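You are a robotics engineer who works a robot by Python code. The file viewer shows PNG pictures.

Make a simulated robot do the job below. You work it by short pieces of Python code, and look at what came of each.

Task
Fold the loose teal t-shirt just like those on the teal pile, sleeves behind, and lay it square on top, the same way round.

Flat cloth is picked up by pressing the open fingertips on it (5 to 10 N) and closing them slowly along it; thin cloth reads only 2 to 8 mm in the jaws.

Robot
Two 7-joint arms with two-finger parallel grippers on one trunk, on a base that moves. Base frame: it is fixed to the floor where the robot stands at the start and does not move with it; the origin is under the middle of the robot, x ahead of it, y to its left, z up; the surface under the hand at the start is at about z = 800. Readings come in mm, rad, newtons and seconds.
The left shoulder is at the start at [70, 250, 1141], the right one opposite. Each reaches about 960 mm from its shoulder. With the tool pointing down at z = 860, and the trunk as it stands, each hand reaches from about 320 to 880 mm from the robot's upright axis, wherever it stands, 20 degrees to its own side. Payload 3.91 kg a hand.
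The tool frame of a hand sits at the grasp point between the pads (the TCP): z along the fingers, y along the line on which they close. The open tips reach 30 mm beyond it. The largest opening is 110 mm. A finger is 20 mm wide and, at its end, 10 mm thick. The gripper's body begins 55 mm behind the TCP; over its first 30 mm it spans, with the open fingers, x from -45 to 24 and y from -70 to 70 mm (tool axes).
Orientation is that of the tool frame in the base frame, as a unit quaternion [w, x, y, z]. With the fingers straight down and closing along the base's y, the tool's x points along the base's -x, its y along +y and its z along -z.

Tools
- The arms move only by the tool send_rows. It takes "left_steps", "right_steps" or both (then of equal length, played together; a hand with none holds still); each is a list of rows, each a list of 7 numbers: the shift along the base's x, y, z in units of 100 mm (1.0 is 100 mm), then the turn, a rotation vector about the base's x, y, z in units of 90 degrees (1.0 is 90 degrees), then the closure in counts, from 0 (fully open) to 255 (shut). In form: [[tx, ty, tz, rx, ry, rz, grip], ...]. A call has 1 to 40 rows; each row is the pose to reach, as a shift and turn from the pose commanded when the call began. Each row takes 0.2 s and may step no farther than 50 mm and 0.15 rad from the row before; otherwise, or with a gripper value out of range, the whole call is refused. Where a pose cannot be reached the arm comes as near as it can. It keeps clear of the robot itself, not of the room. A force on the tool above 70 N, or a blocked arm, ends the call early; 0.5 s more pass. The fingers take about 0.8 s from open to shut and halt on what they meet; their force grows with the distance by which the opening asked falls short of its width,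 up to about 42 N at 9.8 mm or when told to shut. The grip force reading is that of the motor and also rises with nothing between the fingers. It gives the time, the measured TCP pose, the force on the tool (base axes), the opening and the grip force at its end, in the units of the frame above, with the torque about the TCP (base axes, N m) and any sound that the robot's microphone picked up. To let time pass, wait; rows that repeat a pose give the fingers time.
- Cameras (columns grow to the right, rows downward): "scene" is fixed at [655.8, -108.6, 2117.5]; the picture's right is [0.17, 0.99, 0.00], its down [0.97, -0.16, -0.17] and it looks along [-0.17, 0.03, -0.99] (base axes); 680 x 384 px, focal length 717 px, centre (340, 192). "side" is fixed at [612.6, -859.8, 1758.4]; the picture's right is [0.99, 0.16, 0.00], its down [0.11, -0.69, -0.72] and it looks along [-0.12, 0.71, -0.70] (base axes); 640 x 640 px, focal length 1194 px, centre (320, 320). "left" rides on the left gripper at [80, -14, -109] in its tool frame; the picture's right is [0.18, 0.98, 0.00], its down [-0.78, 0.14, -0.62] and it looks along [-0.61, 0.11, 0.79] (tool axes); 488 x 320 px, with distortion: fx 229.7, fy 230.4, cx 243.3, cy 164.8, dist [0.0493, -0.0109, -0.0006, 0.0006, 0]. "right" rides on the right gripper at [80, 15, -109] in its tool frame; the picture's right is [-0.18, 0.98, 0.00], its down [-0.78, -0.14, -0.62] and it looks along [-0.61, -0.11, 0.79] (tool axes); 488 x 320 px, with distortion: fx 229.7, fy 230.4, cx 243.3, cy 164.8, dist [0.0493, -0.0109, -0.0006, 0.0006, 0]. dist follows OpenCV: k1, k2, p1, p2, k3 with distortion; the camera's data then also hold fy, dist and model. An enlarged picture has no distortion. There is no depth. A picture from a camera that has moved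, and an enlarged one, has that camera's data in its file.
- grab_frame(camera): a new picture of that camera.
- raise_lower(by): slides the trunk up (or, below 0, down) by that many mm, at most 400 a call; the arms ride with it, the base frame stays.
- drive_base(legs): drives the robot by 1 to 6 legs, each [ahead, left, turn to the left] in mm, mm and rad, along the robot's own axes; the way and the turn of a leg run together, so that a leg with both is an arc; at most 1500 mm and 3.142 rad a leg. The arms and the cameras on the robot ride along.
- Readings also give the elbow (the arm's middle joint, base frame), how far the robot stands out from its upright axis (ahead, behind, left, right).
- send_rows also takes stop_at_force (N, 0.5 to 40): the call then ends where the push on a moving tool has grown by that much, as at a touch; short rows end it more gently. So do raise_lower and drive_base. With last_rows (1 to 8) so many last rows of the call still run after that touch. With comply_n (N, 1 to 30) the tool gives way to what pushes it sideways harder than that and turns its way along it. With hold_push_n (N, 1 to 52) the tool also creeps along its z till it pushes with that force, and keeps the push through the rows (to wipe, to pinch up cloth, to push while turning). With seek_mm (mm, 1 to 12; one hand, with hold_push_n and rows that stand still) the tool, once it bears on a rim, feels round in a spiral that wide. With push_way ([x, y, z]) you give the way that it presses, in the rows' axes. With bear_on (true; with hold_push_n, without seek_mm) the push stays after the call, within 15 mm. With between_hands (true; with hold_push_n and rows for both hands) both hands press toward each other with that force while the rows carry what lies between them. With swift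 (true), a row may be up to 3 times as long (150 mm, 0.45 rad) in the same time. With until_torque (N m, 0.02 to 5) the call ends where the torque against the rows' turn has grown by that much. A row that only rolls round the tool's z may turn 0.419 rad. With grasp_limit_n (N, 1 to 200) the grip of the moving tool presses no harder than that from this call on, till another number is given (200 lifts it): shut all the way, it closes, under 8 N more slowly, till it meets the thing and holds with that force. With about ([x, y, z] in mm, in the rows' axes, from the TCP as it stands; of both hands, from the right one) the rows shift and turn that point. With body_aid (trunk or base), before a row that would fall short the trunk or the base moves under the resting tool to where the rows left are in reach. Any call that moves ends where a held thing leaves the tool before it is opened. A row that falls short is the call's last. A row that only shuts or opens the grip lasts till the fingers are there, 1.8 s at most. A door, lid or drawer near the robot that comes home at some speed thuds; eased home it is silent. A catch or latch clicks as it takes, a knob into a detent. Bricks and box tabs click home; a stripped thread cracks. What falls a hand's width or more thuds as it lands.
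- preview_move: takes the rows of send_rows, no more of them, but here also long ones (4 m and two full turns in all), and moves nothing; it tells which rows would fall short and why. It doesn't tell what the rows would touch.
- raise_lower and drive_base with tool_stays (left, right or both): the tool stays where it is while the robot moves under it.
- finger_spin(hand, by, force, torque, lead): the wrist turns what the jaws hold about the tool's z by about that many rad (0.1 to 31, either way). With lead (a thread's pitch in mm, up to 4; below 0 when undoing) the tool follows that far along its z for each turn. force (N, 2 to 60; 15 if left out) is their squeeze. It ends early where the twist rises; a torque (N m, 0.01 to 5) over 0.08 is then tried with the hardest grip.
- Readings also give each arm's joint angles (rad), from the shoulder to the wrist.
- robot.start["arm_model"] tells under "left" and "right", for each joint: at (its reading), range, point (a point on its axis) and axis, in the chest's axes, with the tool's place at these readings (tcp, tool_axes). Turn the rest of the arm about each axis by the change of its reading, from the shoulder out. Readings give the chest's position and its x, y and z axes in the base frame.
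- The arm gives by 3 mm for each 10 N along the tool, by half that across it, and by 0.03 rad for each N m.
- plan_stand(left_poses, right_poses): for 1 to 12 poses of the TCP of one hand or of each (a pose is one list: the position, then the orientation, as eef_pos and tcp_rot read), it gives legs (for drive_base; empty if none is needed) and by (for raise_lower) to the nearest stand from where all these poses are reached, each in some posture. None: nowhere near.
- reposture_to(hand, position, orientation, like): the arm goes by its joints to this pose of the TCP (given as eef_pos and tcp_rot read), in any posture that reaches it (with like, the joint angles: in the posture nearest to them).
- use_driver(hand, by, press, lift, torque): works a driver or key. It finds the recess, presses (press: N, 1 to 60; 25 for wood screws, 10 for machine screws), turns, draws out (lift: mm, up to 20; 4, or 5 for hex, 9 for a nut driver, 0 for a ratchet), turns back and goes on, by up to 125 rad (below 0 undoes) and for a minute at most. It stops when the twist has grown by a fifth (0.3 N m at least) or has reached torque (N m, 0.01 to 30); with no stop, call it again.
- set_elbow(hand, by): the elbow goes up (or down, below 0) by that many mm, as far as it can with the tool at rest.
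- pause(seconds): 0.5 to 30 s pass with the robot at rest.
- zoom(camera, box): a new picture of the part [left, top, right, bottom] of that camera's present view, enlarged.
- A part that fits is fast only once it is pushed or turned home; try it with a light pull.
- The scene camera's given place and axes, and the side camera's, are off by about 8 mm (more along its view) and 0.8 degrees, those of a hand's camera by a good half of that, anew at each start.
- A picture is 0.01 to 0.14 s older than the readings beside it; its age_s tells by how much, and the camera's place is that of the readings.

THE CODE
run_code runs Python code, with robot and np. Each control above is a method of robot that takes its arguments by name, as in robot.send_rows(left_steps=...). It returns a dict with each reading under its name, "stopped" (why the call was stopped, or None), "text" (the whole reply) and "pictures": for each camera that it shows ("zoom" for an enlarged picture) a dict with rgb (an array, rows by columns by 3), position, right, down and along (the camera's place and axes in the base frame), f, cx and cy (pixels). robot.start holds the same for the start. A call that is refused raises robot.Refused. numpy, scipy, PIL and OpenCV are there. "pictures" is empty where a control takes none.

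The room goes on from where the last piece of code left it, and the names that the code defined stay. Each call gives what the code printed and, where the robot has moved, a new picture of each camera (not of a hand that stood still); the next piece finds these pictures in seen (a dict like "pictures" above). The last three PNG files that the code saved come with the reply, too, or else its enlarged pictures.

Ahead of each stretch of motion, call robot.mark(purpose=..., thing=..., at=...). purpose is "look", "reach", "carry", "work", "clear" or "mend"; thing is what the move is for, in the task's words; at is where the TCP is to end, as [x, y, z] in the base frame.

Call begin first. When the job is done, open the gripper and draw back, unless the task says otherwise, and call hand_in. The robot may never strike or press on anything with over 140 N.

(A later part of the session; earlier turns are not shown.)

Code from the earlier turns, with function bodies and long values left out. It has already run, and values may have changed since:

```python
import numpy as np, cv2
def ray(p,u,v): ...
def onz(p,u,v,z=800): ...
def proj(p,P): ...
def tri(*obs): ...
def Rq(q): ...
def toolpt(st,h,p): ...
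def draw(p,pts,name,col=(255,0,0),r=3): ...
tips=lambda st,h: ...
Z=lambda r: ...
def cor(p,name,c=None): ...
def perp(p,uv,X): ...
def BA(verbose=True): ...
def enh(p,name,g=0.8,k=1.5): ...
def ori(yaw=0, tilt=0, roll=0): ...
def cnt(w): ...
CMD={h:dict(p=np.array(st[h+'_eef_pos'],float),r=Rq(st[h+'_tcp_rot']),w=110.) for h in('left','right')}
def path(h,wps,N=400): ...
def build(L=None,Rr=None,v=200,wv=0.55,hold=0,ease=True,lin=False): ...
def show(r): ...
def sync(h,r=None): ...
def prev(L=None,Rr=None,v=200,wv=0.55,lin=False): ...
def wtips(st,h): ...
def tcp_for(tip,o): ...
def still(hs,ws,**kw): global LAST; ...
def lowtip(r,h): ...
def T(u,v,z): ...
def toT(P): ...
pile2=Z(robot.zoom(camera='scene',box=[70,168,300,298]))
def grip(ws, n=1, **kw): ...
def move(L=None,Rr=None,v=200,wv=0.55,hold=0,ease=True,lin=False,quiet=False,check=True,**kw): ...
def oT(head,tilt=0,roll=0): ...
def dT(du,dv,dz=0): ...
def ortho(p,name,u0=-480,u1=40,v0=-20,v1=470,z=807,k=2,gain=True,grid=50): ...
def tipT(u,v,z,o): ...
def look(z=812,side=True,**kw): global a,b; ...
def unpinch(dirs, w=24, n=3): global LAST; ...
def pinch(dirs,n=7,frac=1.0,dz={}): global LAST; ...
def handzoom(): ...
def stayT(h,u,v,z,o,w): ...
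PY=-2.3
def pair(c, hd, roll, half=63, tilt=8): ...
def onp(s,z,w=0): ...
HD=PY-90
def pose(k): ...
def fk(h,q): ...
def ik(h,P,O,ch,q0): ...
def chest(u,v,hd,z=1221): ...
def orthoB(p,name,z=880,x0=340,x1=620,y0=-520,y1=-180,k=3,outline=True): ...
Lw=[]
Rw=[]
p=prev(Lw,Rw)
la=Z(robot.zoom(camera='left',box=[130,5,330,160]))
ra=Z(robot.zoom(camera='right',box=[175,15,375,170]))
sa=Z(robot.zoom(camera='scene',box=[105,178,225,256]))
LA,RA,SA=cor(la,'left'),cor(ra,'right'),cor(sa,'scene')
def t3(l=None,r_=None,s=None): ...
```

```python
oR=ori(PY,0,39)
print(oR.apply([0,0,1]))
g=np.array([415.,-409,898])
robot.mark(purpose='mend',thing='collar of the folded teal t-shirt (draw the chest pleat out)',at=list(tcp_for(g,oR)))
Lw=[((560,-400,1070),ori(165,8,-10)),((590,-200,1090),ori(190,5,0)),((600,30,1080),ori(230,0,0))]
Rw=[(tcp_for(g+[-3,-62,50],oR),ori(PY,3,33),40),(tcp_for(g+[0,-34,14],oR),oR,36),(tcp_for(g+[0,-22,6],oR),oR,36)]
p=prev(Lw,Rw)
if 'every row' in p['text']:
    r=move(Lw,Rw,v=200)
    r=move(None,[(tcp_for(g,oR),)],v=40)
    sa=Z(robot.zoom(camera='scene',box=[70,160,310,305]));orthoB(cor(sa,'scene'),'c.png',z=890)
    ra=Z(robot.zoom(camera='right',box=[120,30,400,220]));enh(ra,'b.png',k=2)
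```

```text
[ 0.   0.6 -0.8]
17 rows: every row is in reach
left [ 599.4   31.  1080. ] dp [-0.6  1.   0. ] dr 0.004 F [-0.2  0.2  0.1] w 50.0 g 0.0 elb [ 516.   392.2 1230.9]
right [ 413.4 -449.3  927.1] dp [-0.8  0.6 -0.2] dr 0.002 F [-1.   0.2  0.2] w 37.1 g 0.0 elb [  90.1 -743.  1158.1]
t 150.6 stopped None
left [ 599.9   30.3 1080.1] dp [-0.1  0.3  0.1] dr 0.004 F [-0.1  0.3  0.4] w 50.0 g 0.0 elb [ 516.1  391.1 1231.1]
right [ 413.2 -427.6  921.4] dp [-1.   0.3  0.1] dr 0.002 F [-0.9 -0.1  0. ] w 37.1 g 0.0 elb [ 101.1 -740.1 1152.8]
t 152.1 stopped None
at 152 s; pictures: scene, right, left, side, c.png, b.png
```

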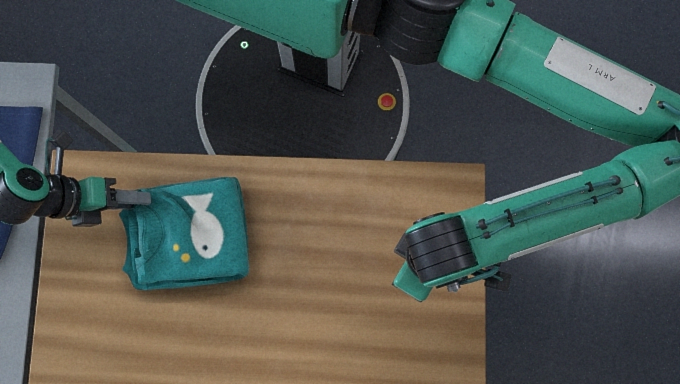

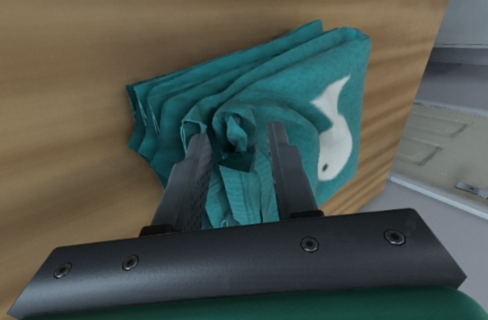

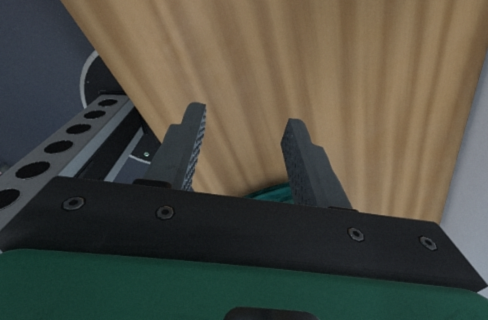

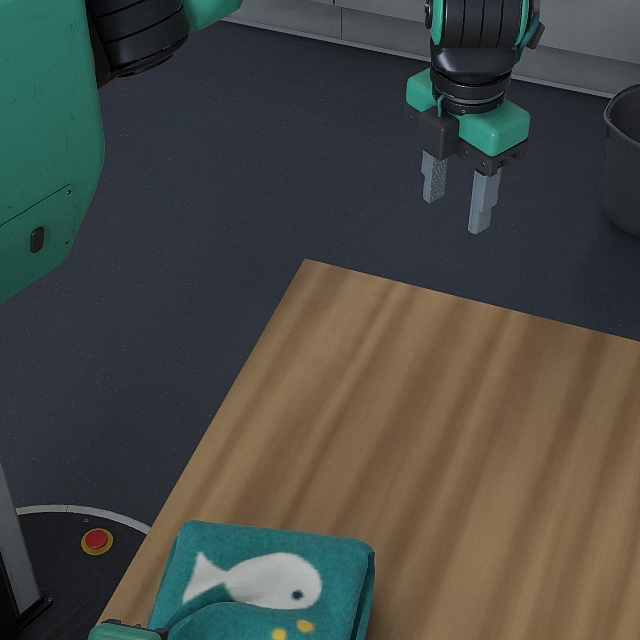

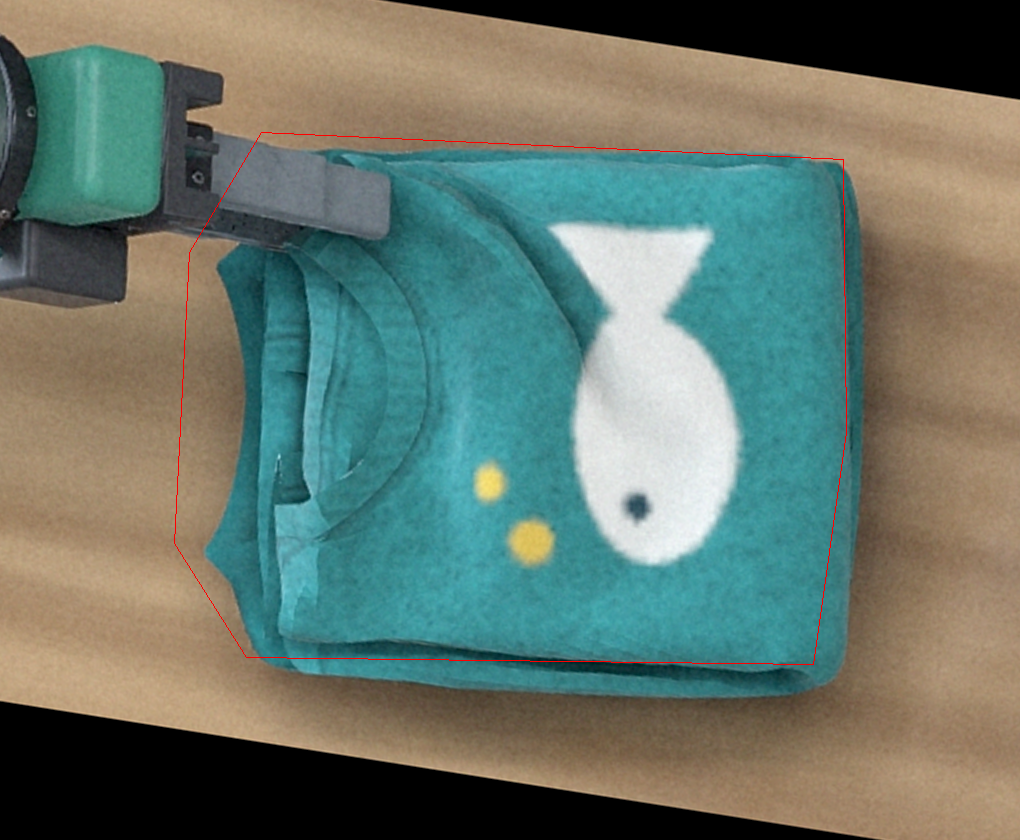

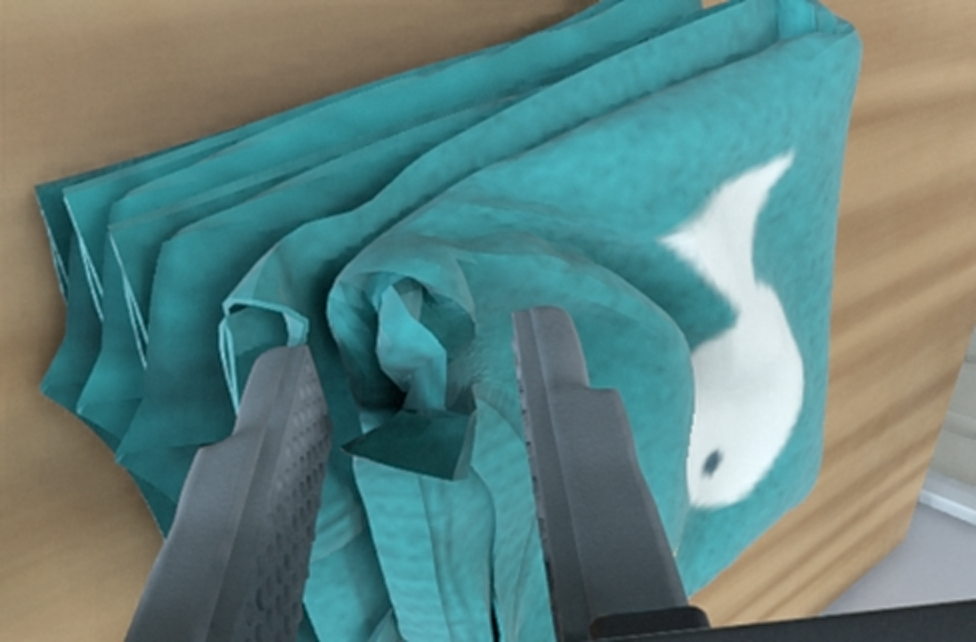

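```python
r=pinch({'right':oR.apply([0,1,0])},n=6,frac=0.3)
tip=toolpt(r,'right',[0,0,30]);print(tip)
r=move(None,[(tcp_for(tip+[-1,-14,1],oR),),(tcp_for(tip+[-3,-28,-4],oR),)],v=35)
sa=Z(robot.zoom(camera='scene',box=[70,160,310,305]));orthoB(cor(sa,'scene'),'c.png',z=890)
ra=Z(robot.zoom(camera='right',box=[120,30,400,220]));enh(ra,'b.png',k=2)
```

```text
left [ 599.8   30.4 1080. ] dp [-0.2  0.4  0. ] dr 0.004 F [-0.1  0.3  0.4] w 50.0 g 0.0 elb [ 516.   391.  1231.7]
right [ 414.2 -424.1  924.3] dp [-0.2  0.  -0. ] dr 0.003 F [-0.9  0.2  0.2] w 2.4 g 42.4 elb [ 104.  -739.9 1157.9]
t 154.5 stopped None
[ 414.9 -405.3  901. ]
left [ 599.9   30.4 1080. ] dp [-0.1  0.4  0. ] dr 0.004 F [-0.1  0.4  0.3] w 50.0 g 0.0 elb [ 516.   391.  1231.7]
right [ 410.2 -451.7  920.4] dp [-0.9  0.4  0.1] dr 0.003 F [-0.8  0.6  0.3] w 2.4 g 42.2 elb [  87.1 -743.  1157. ]
t 156.2 stopped None
at 156 s; pictures: scene, right, side, c.png, b.png
```

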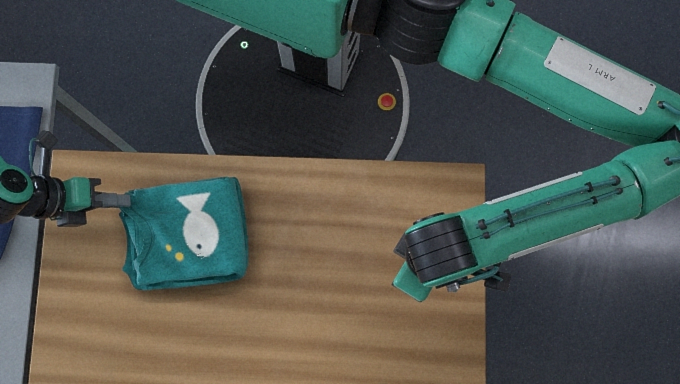

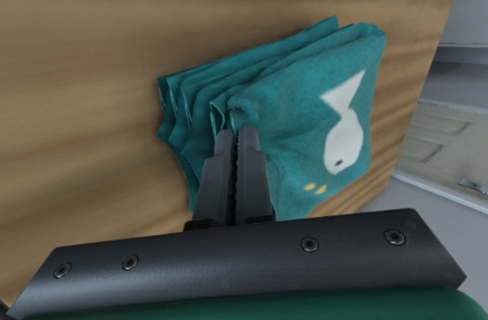

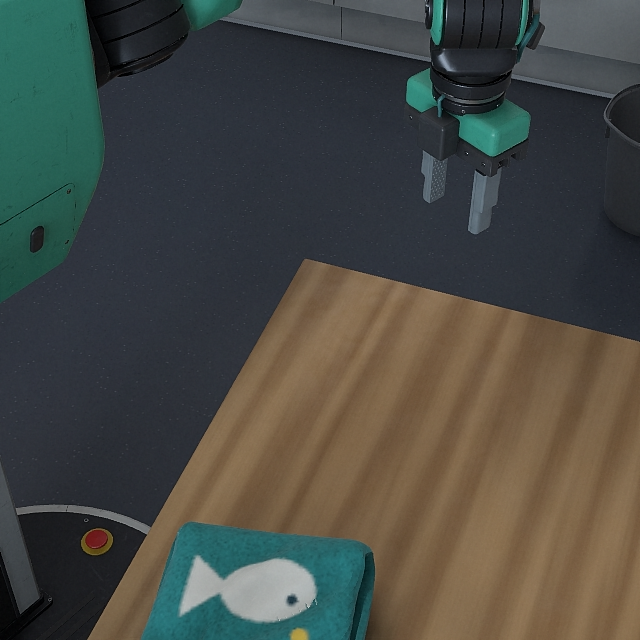

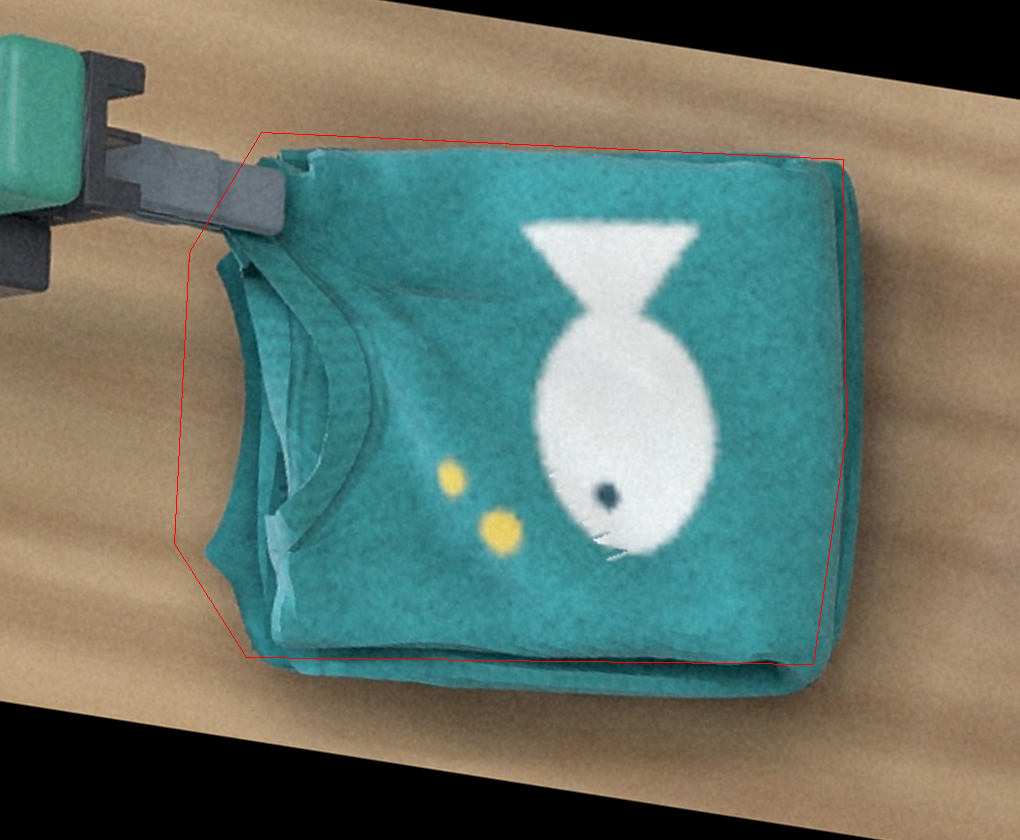

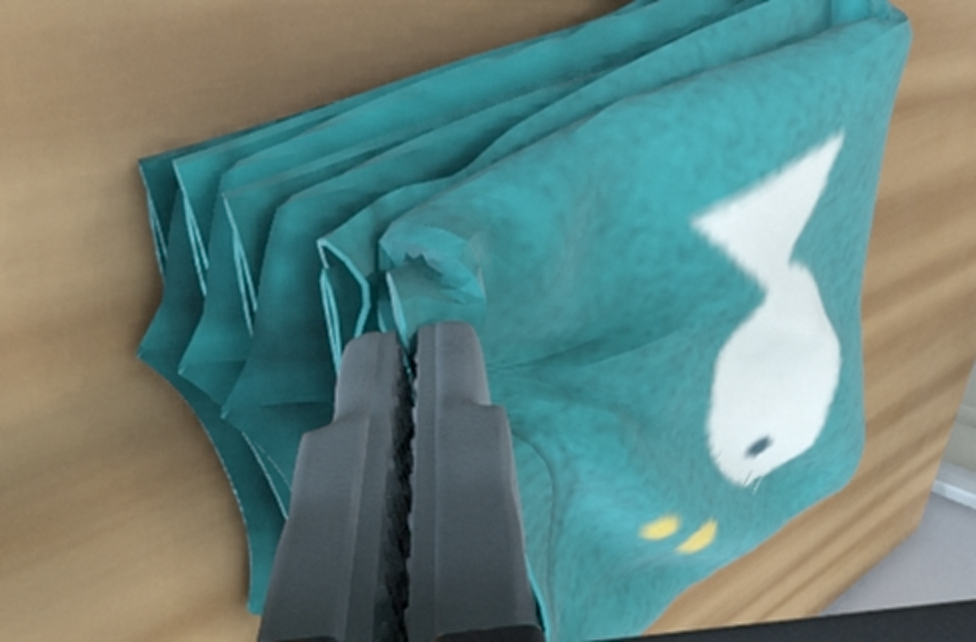

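```python
t1=tip+[-3,-35,-10]
r=move(None,[(tcp_for(t1,oR),)],v=30,quiet=True)
robot.mark(purpose='clear',thing='collar of the folded teal t-shirt',at=list(tcp_for((500,-480,930),oR)))
CMD['right']['w']=3
r=move(None,[(tcp_for(t1+[0,-11,10],oR),oR,32)],v=25,ease=False,quiet=True)
r=move(None,[(tcp_for(t1+[2,-42,20],oR),oR,34),(tcp_for((490,-482,930),oR),oR,34)],v=70)
sa=Z(robot.zoom(camera='scene',box=[70,160,310,305]));orthoB(cor(sa,'scene'),'c.png',z=890)
ra=Z(robot.zoom(camera='right',box=[170,0,400,170]));enh(ra,'b.png',k=2.4)
```

```text
left [ 599.9   30.4 1080. ] dp [-0.1  0.4  0. ] dr 0.004 F [-0.1  0.5  0.3] w 50.0 g 0.0 elb [ 515.9  390.9 1231. ]
right [ 488.6 -500.5  953.2] dp [-0.6  0.4 -0.1] dr 0.006 F [-0.9  0.   0.1] w 34.6 g 0.0 elb [ 133.9 -732.  1164.9]
t 160.8 stopped None
at 161 s; pictures: scene, right, side, c.png, b.png
```

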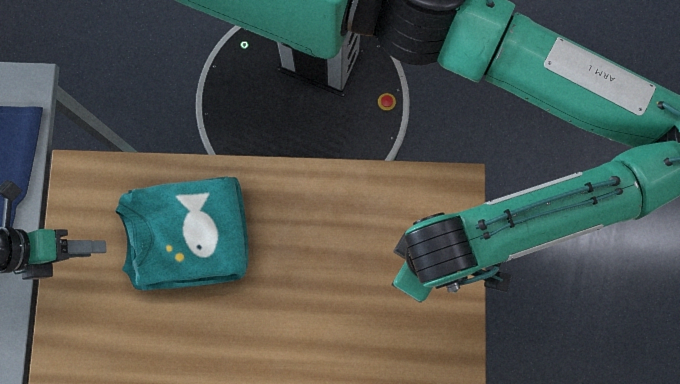

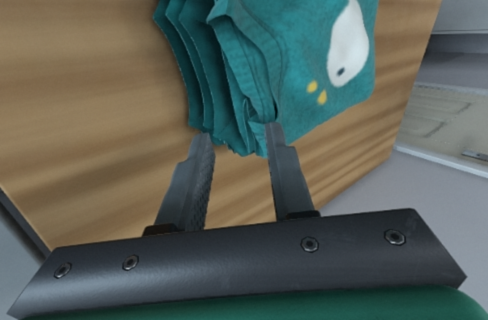

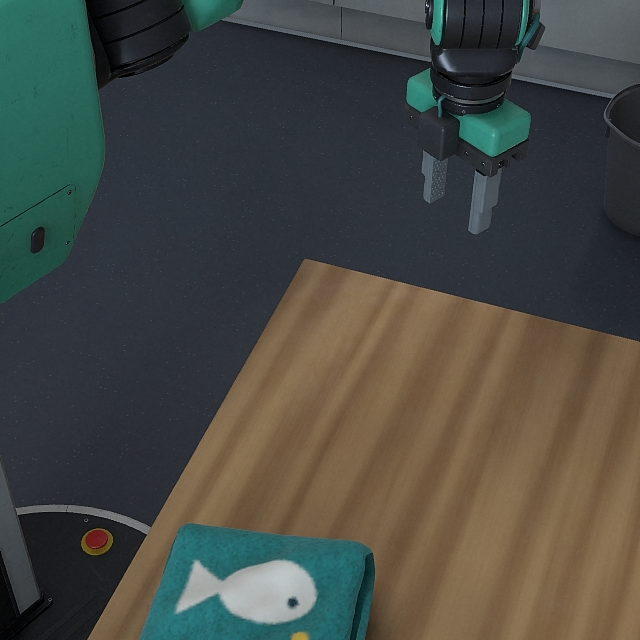

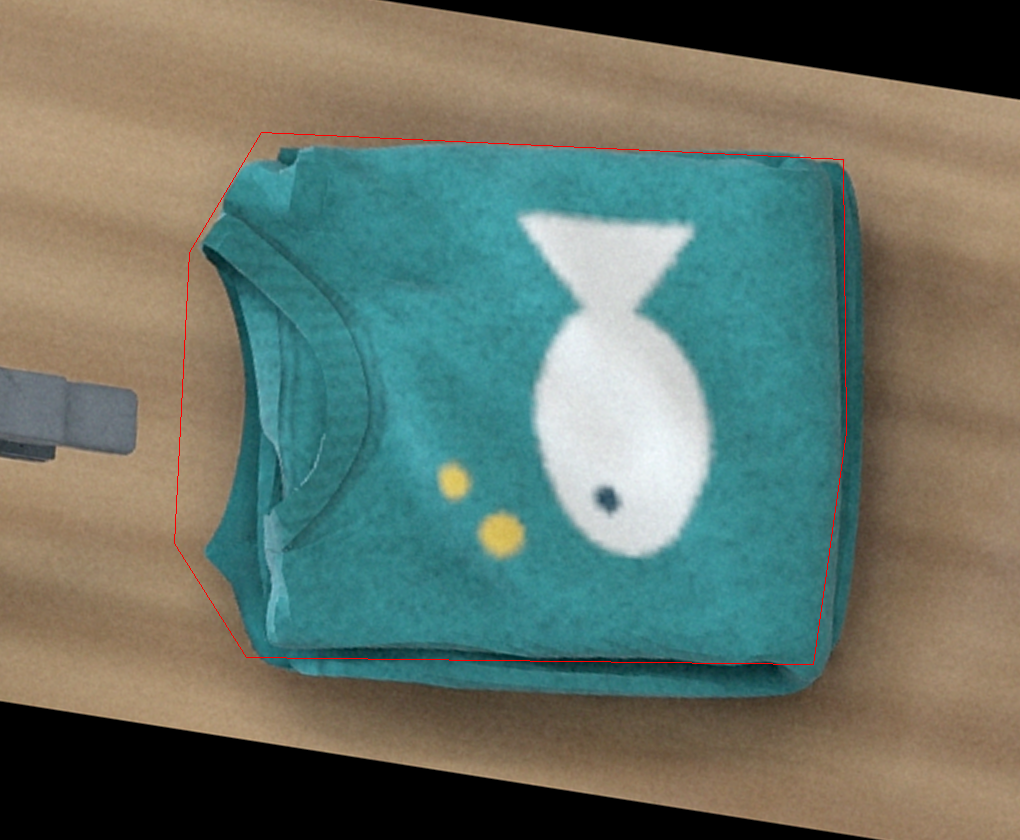

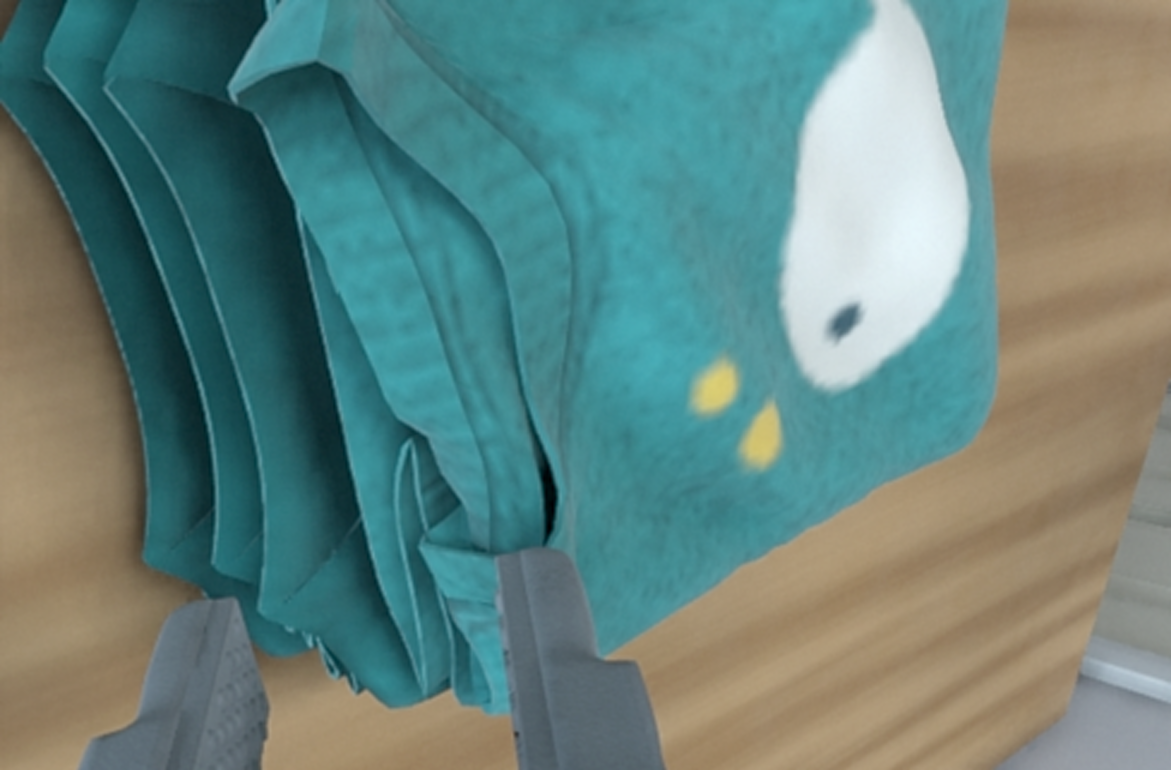

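```python
SA=cor(sa,'scene');RA=cor(ra,'right')
def ob(px,py,z=890): return (SA,*proj(SA,[340+py/3,-520+px/3,z])[0])
for nm,s_,r_ in[('far tip',(264,515),(422,540)),('near tip',(203,248),(230,92)),('hem flap far',(277,465),(410,440)),('front neck',(326,400),(510,310)),('dot',(453,482),(715,388)),('eye',(606,498),(845,322)),('pile far tip',(205,550),(260,610))]:
    print(nm,tri(ob(*s_),(RA,r_[0]/2.4,r_[1]/2.4)))
sb=Z(robot.zoom(camera='scene',box=[105,235,205,292]));enh(sb,'a.png',k=1.6)
rb=Z(robot.zoom(camera='right',box=[215,85,315,165]));enh(rb,'b.png',k=2)
```

```text
far tip (array([ 511.1, -435.6,  878.8]), [1.0, 1.0])
near tip (array([ 424.2, -454.7,  884.4]), [2.7, 2.7])
hem flap far (array([ 493. , -431.5,  875.3]), [0.1, 0.1])
front neck (array([ 473.1, -411.9,  887.7]), [0.1, 0.1])
dot (array([ 503. , -367.8,  898.8]), [1.3, 1.3])
eye (array([ 507.9, -317.5,  896.2]), [1.3, 1.3])
pile far tip (array([ 520.7, -463.2,  853.8]), [1.8, 1.8])
at 161 s; pictures: a.png, b.png
```

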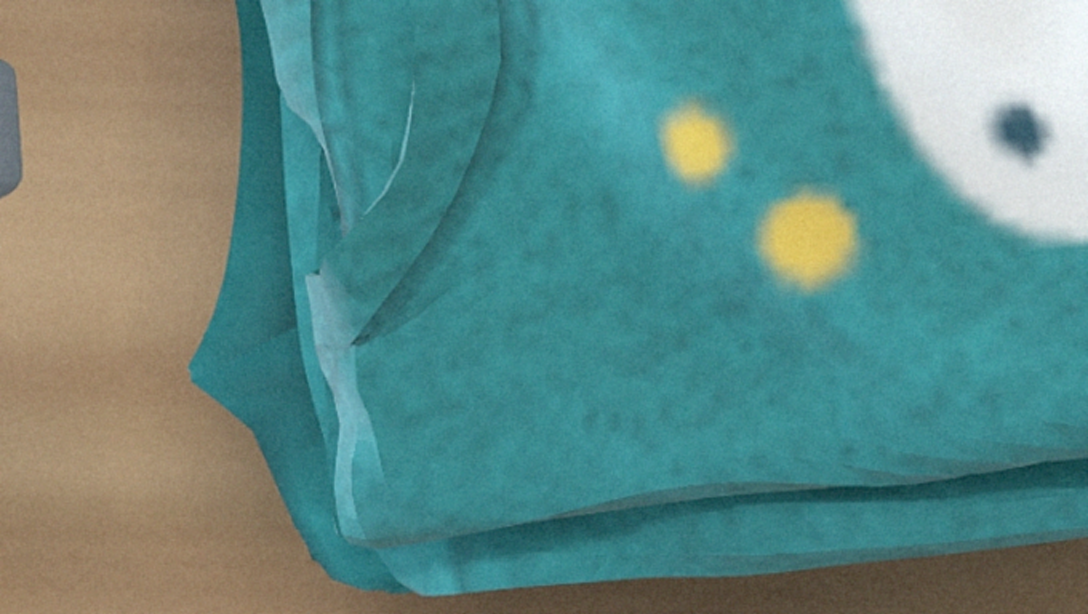

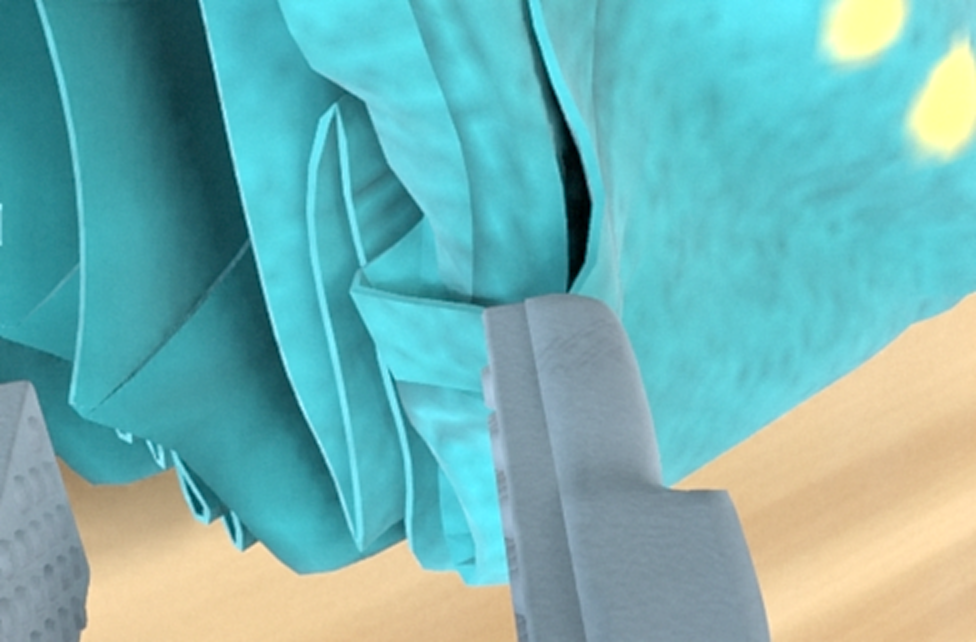

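```python
g=np.array([521.,-420,890])
robot.mark(purpose='mend',thing='collar of the folded teal t-shirt (lay the far tip flat)',at=list(tcp_for(g,oR)))
r=move(None,[(tcp_for(g+[-3,-24,16],oR),oR,38),(tcp_for(g,oR),)],v=60,quiet=True)
r=pinch({'right':oR.apply([0,1,0])},n=6,frac=0)
ra=Z(robot.zoom(camera='right',box=[140,50,370,210]));enh(ra,'a.png',k=2)
r=move(None,[(tcp_for(g+[2,-11,12],oR),)],v=30)
sa=Z(robot.zoom(camera='scene',box=[70,160,310,305]));orthoB(cor(sa,'scene'),'c.png',z=890)
ra=Z(robot.zoom(camera='right',box=[140,50,370,210]));enh(ra,'b.png',k=2)
```

```text
left [ 600.    30.7 1079.9] dp [ 0.   0.7 -0.1] dr 0.004 F [-0.1  0.4  0.4] w 50.0 g 0.0 elb [ 515.9  390.9 1231. ]
right [ 520.3 -437.9  913.2] dp [ 0.1  1.  -0.1] dr 0.007 F [-1.   0.3  0.4] w 3.8 g 41.9 elb [ 186.1 -709.1 1146. ]
t 165.8 stopped None
left [ 600.    30.6 1079.9] dp [ 0.   0.6 -0.1] dr 0.004 F [-0.1  0.4  0.5] w 50.0 g 0.0 elb [ 515.9  390.9 1231. ]
right [ 521.9 -449.3  925.3] dp [-0.3  0.6 -0. ] dr 0.007 F [-1.   0.3 -0.1] w 3.8 g 42.4 elb [ 182.1 -711.2 1152.1]
t 167.1 stopped None
at 167 s; pictures: scene, right, side, a.png, c.png, b.png
```

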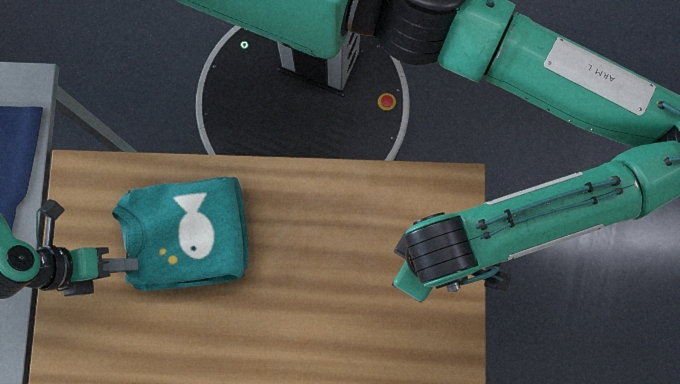

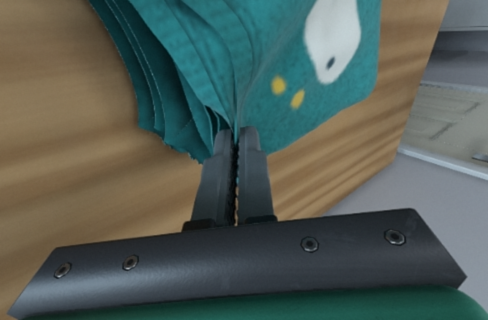

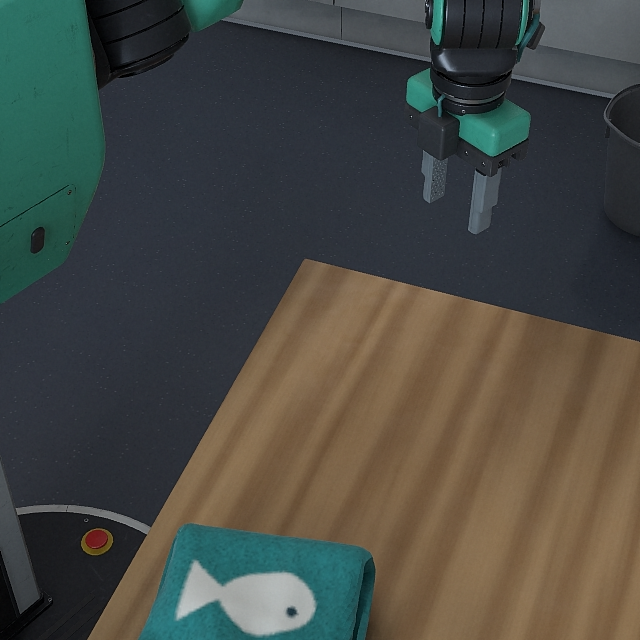

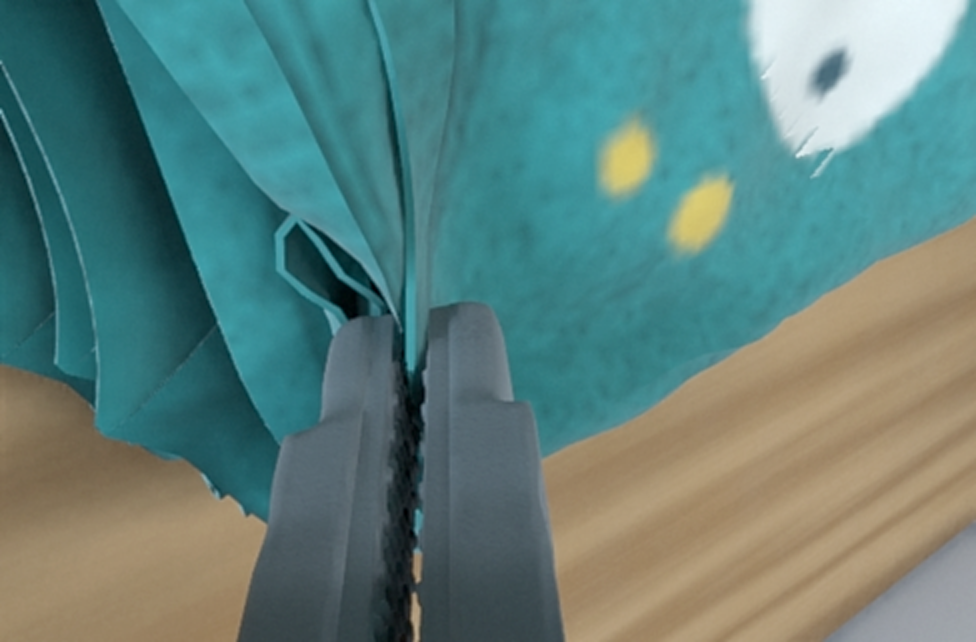

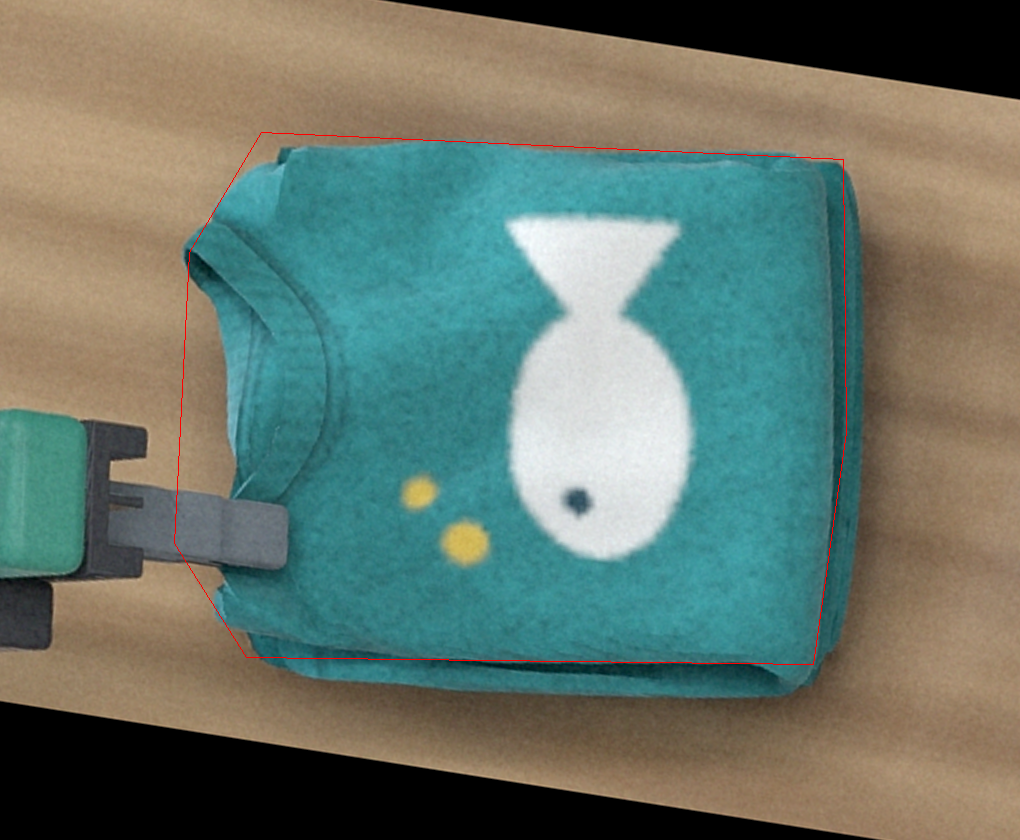

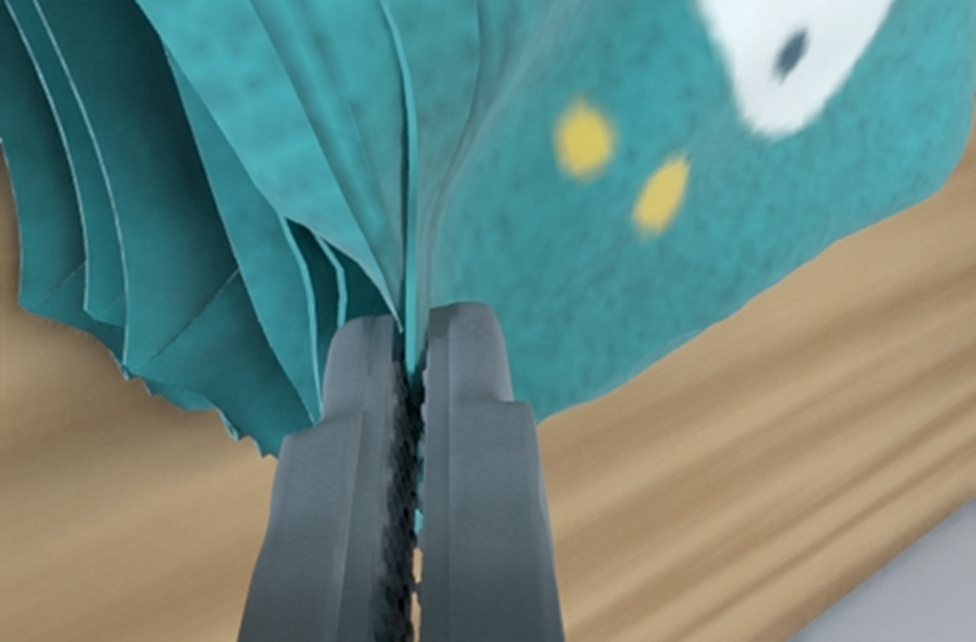

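```python
t1=g+[2,-8,4]
r=move(None,[(tcp_for(t1,oR),)],v=25,ease=False,quiet=True)
robot.mark(purpose='clear',thing='folded teal t-shirt on the teal pile',at=list(tcp_for((490,-520,1000),oR)))
CMD['right']['w']=4
r=move(None,[(tcp_for(t1+[0,-13,9],oR),oR,36)],v=25,ease=False,quiet=True)
o2=ori(PY,0,25)
r=move(None,[(tcp_for(t1+[0,-50,16],oR),oR,44),(tcp_for((470,-515,1000),o2),o2,80)],v=90)
sa=Z(robot.zoom(camera='scene',box=[70,160,310,305]));orthoB(cor(sa,'scene'),'c.png',z=885)
ra=Z(robot.zoom(camera='right',box=[180,0,460,185]));enh(ra,'b.png',k=2.2)
sb=Z(robot.zoom(camera='side',box=[130,480,400,640]));enh(sb,'a.png',k=1.5)
```

```text
left [ 600.    30.6 1080.1] dp [0.  0.6 0.1] dr 0.004 F [-0.2  0.3  0.3] w 50.0 g 0.0 elb [ 515.9  390.9 1231. ]
right [ 468.7 -527.5 1026.7] dp [-0.8  0.2 -0.5] dr 0.001 F [-0.7  0.1  0.2] w 80.8 g 0.2 elb [ 118.  -741.  1229.7]
t 172.0 stopped None
at 172 s; pictures: scene, right, side, c.png, b.png, a.png
```

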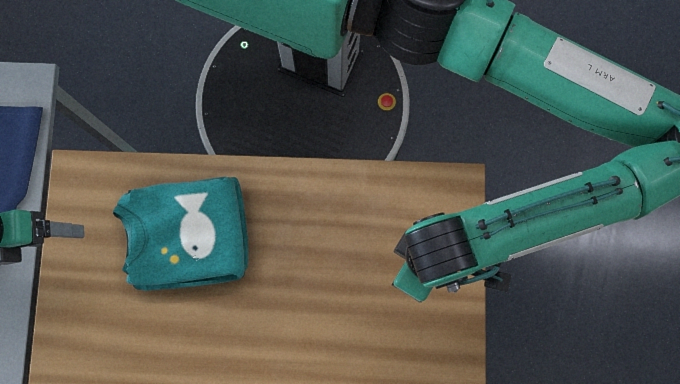

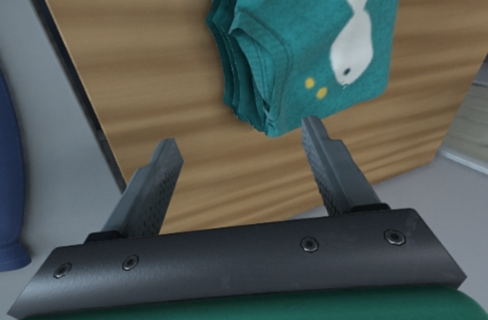

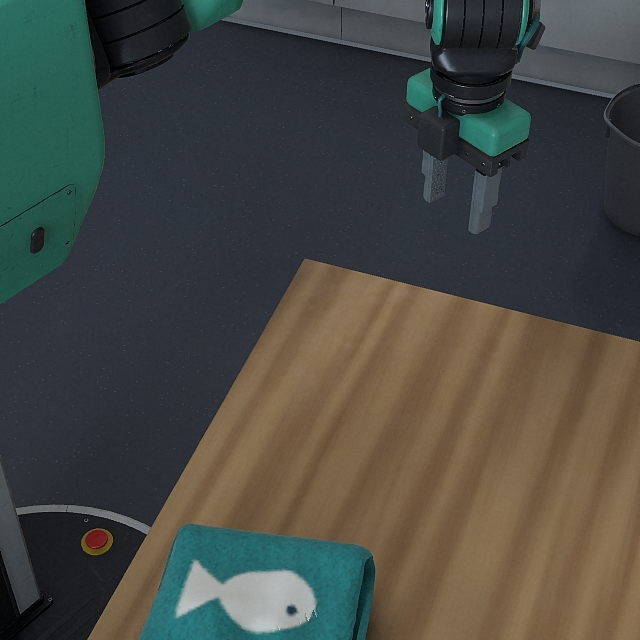

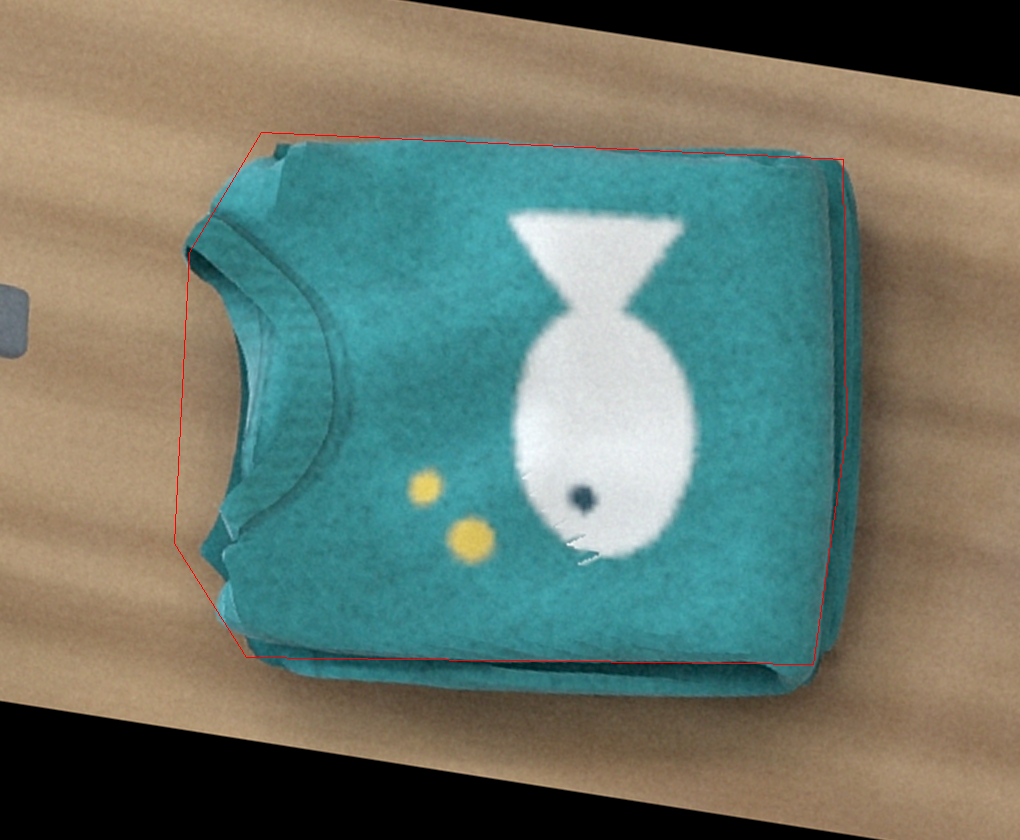

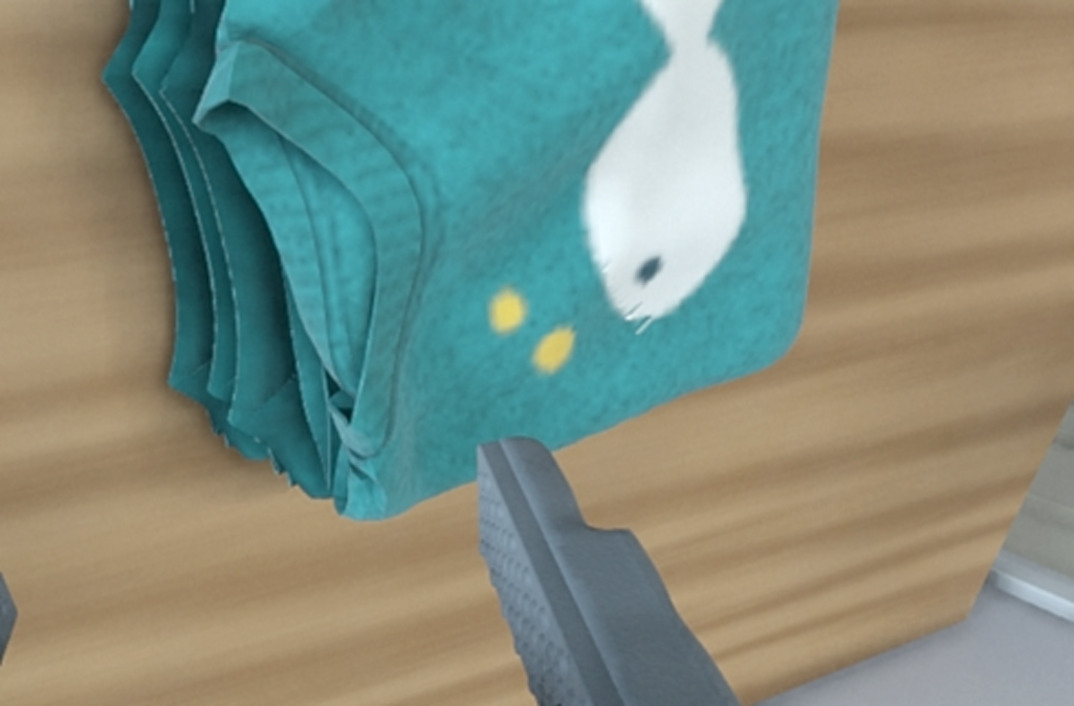

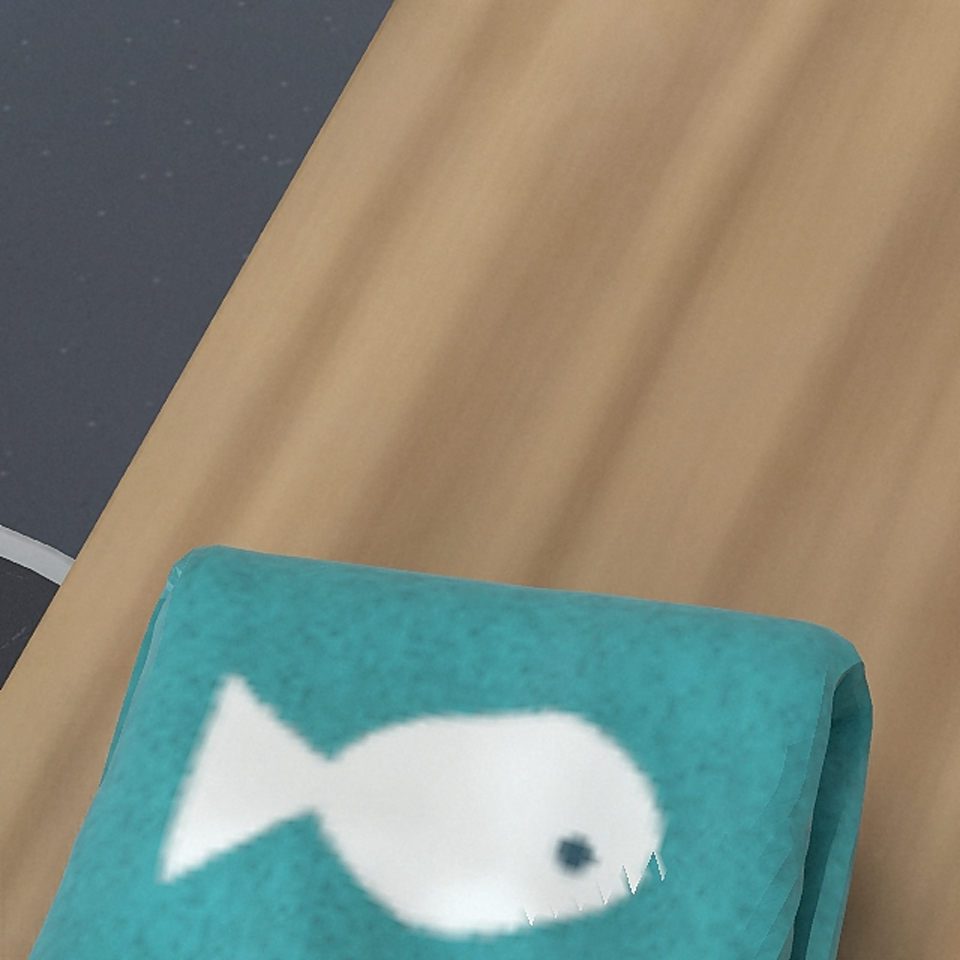

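```python
robot.mark(purpose='clear',thing='folded teal t-shirt on the teal pile',at=[470,-535,1090])
r=move([(None,None,110)],[((470,-535,1090),ori(PY,0,15),110)],v=120,hold=1)
before=Z(robot.zoom(camera='scene',box=[70,160,310,305]))
r=robot.pause(seconds=3)
sa=Z(robot.zoom(camera='scene',box=[70,160,310,305]));orthoB(cor(sa,'scene'),'c.png',z=880)
def outline(p,z):
    im=p['rgb'].astype(int);m=((im[...,1]-im[...,0])>25).astype(np.uint8)
    m=cv2.morphologyEx(m,cv2.MORPH_OPEN,np.ones((3,3),np.uint8))
    cs,_=cv2.findContours(m,cv2.RETR_EXTERNAL,cv2.CHAIN_APPROX_NONE)
    q=cor(p,'scene');u0,v0=proj(q,[475,-350,z])[0]
    c_=[k for k in cs if cv2.pointPolygonTest(k,(float(u0),float(v0)),False)>0][0][:,0]
    P=np.array([onz(q,u,v,z)[:2] for u,v in c_],np.float32);return cv2.minAreaRect(P)
print('pile before',outline(pile2,860));print('now',outline(before,880));print('3 s later',outline(sa,880))
```

```text
left [ 600.2   30.4 1080.2] dp [0.2 0.4 0.2] dr 0.006 F [0.  0.1 0.5] w 109.9 g 0.1 elb [ 515.9  390.9 1231. ]
right [ 469.1 -534.6 1089.8] dp [-0.9  0.4 -0.2] dr 0.006 F [-0.5  0.1  0. ] w 109.9 g 0.1 elb [ 126.8 -734.  1274.9]
t 173.7 stopped None
pile before ((474.136474609375, -347.35064697265625), (222.86134338378906, 178.97764587402344), 88.2461929321289)
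now ((477.576904296875, -347.80584716796875), (227.53665161132812, 184.34033203125), 88.16521453857422)
3 s later ((477.5861511230469, -347.6490478515625), (227.20130920410156, 184.5775604248047), 88.41557312011719)
at 177 s; pictures: scene, right, left, side, c.png
```

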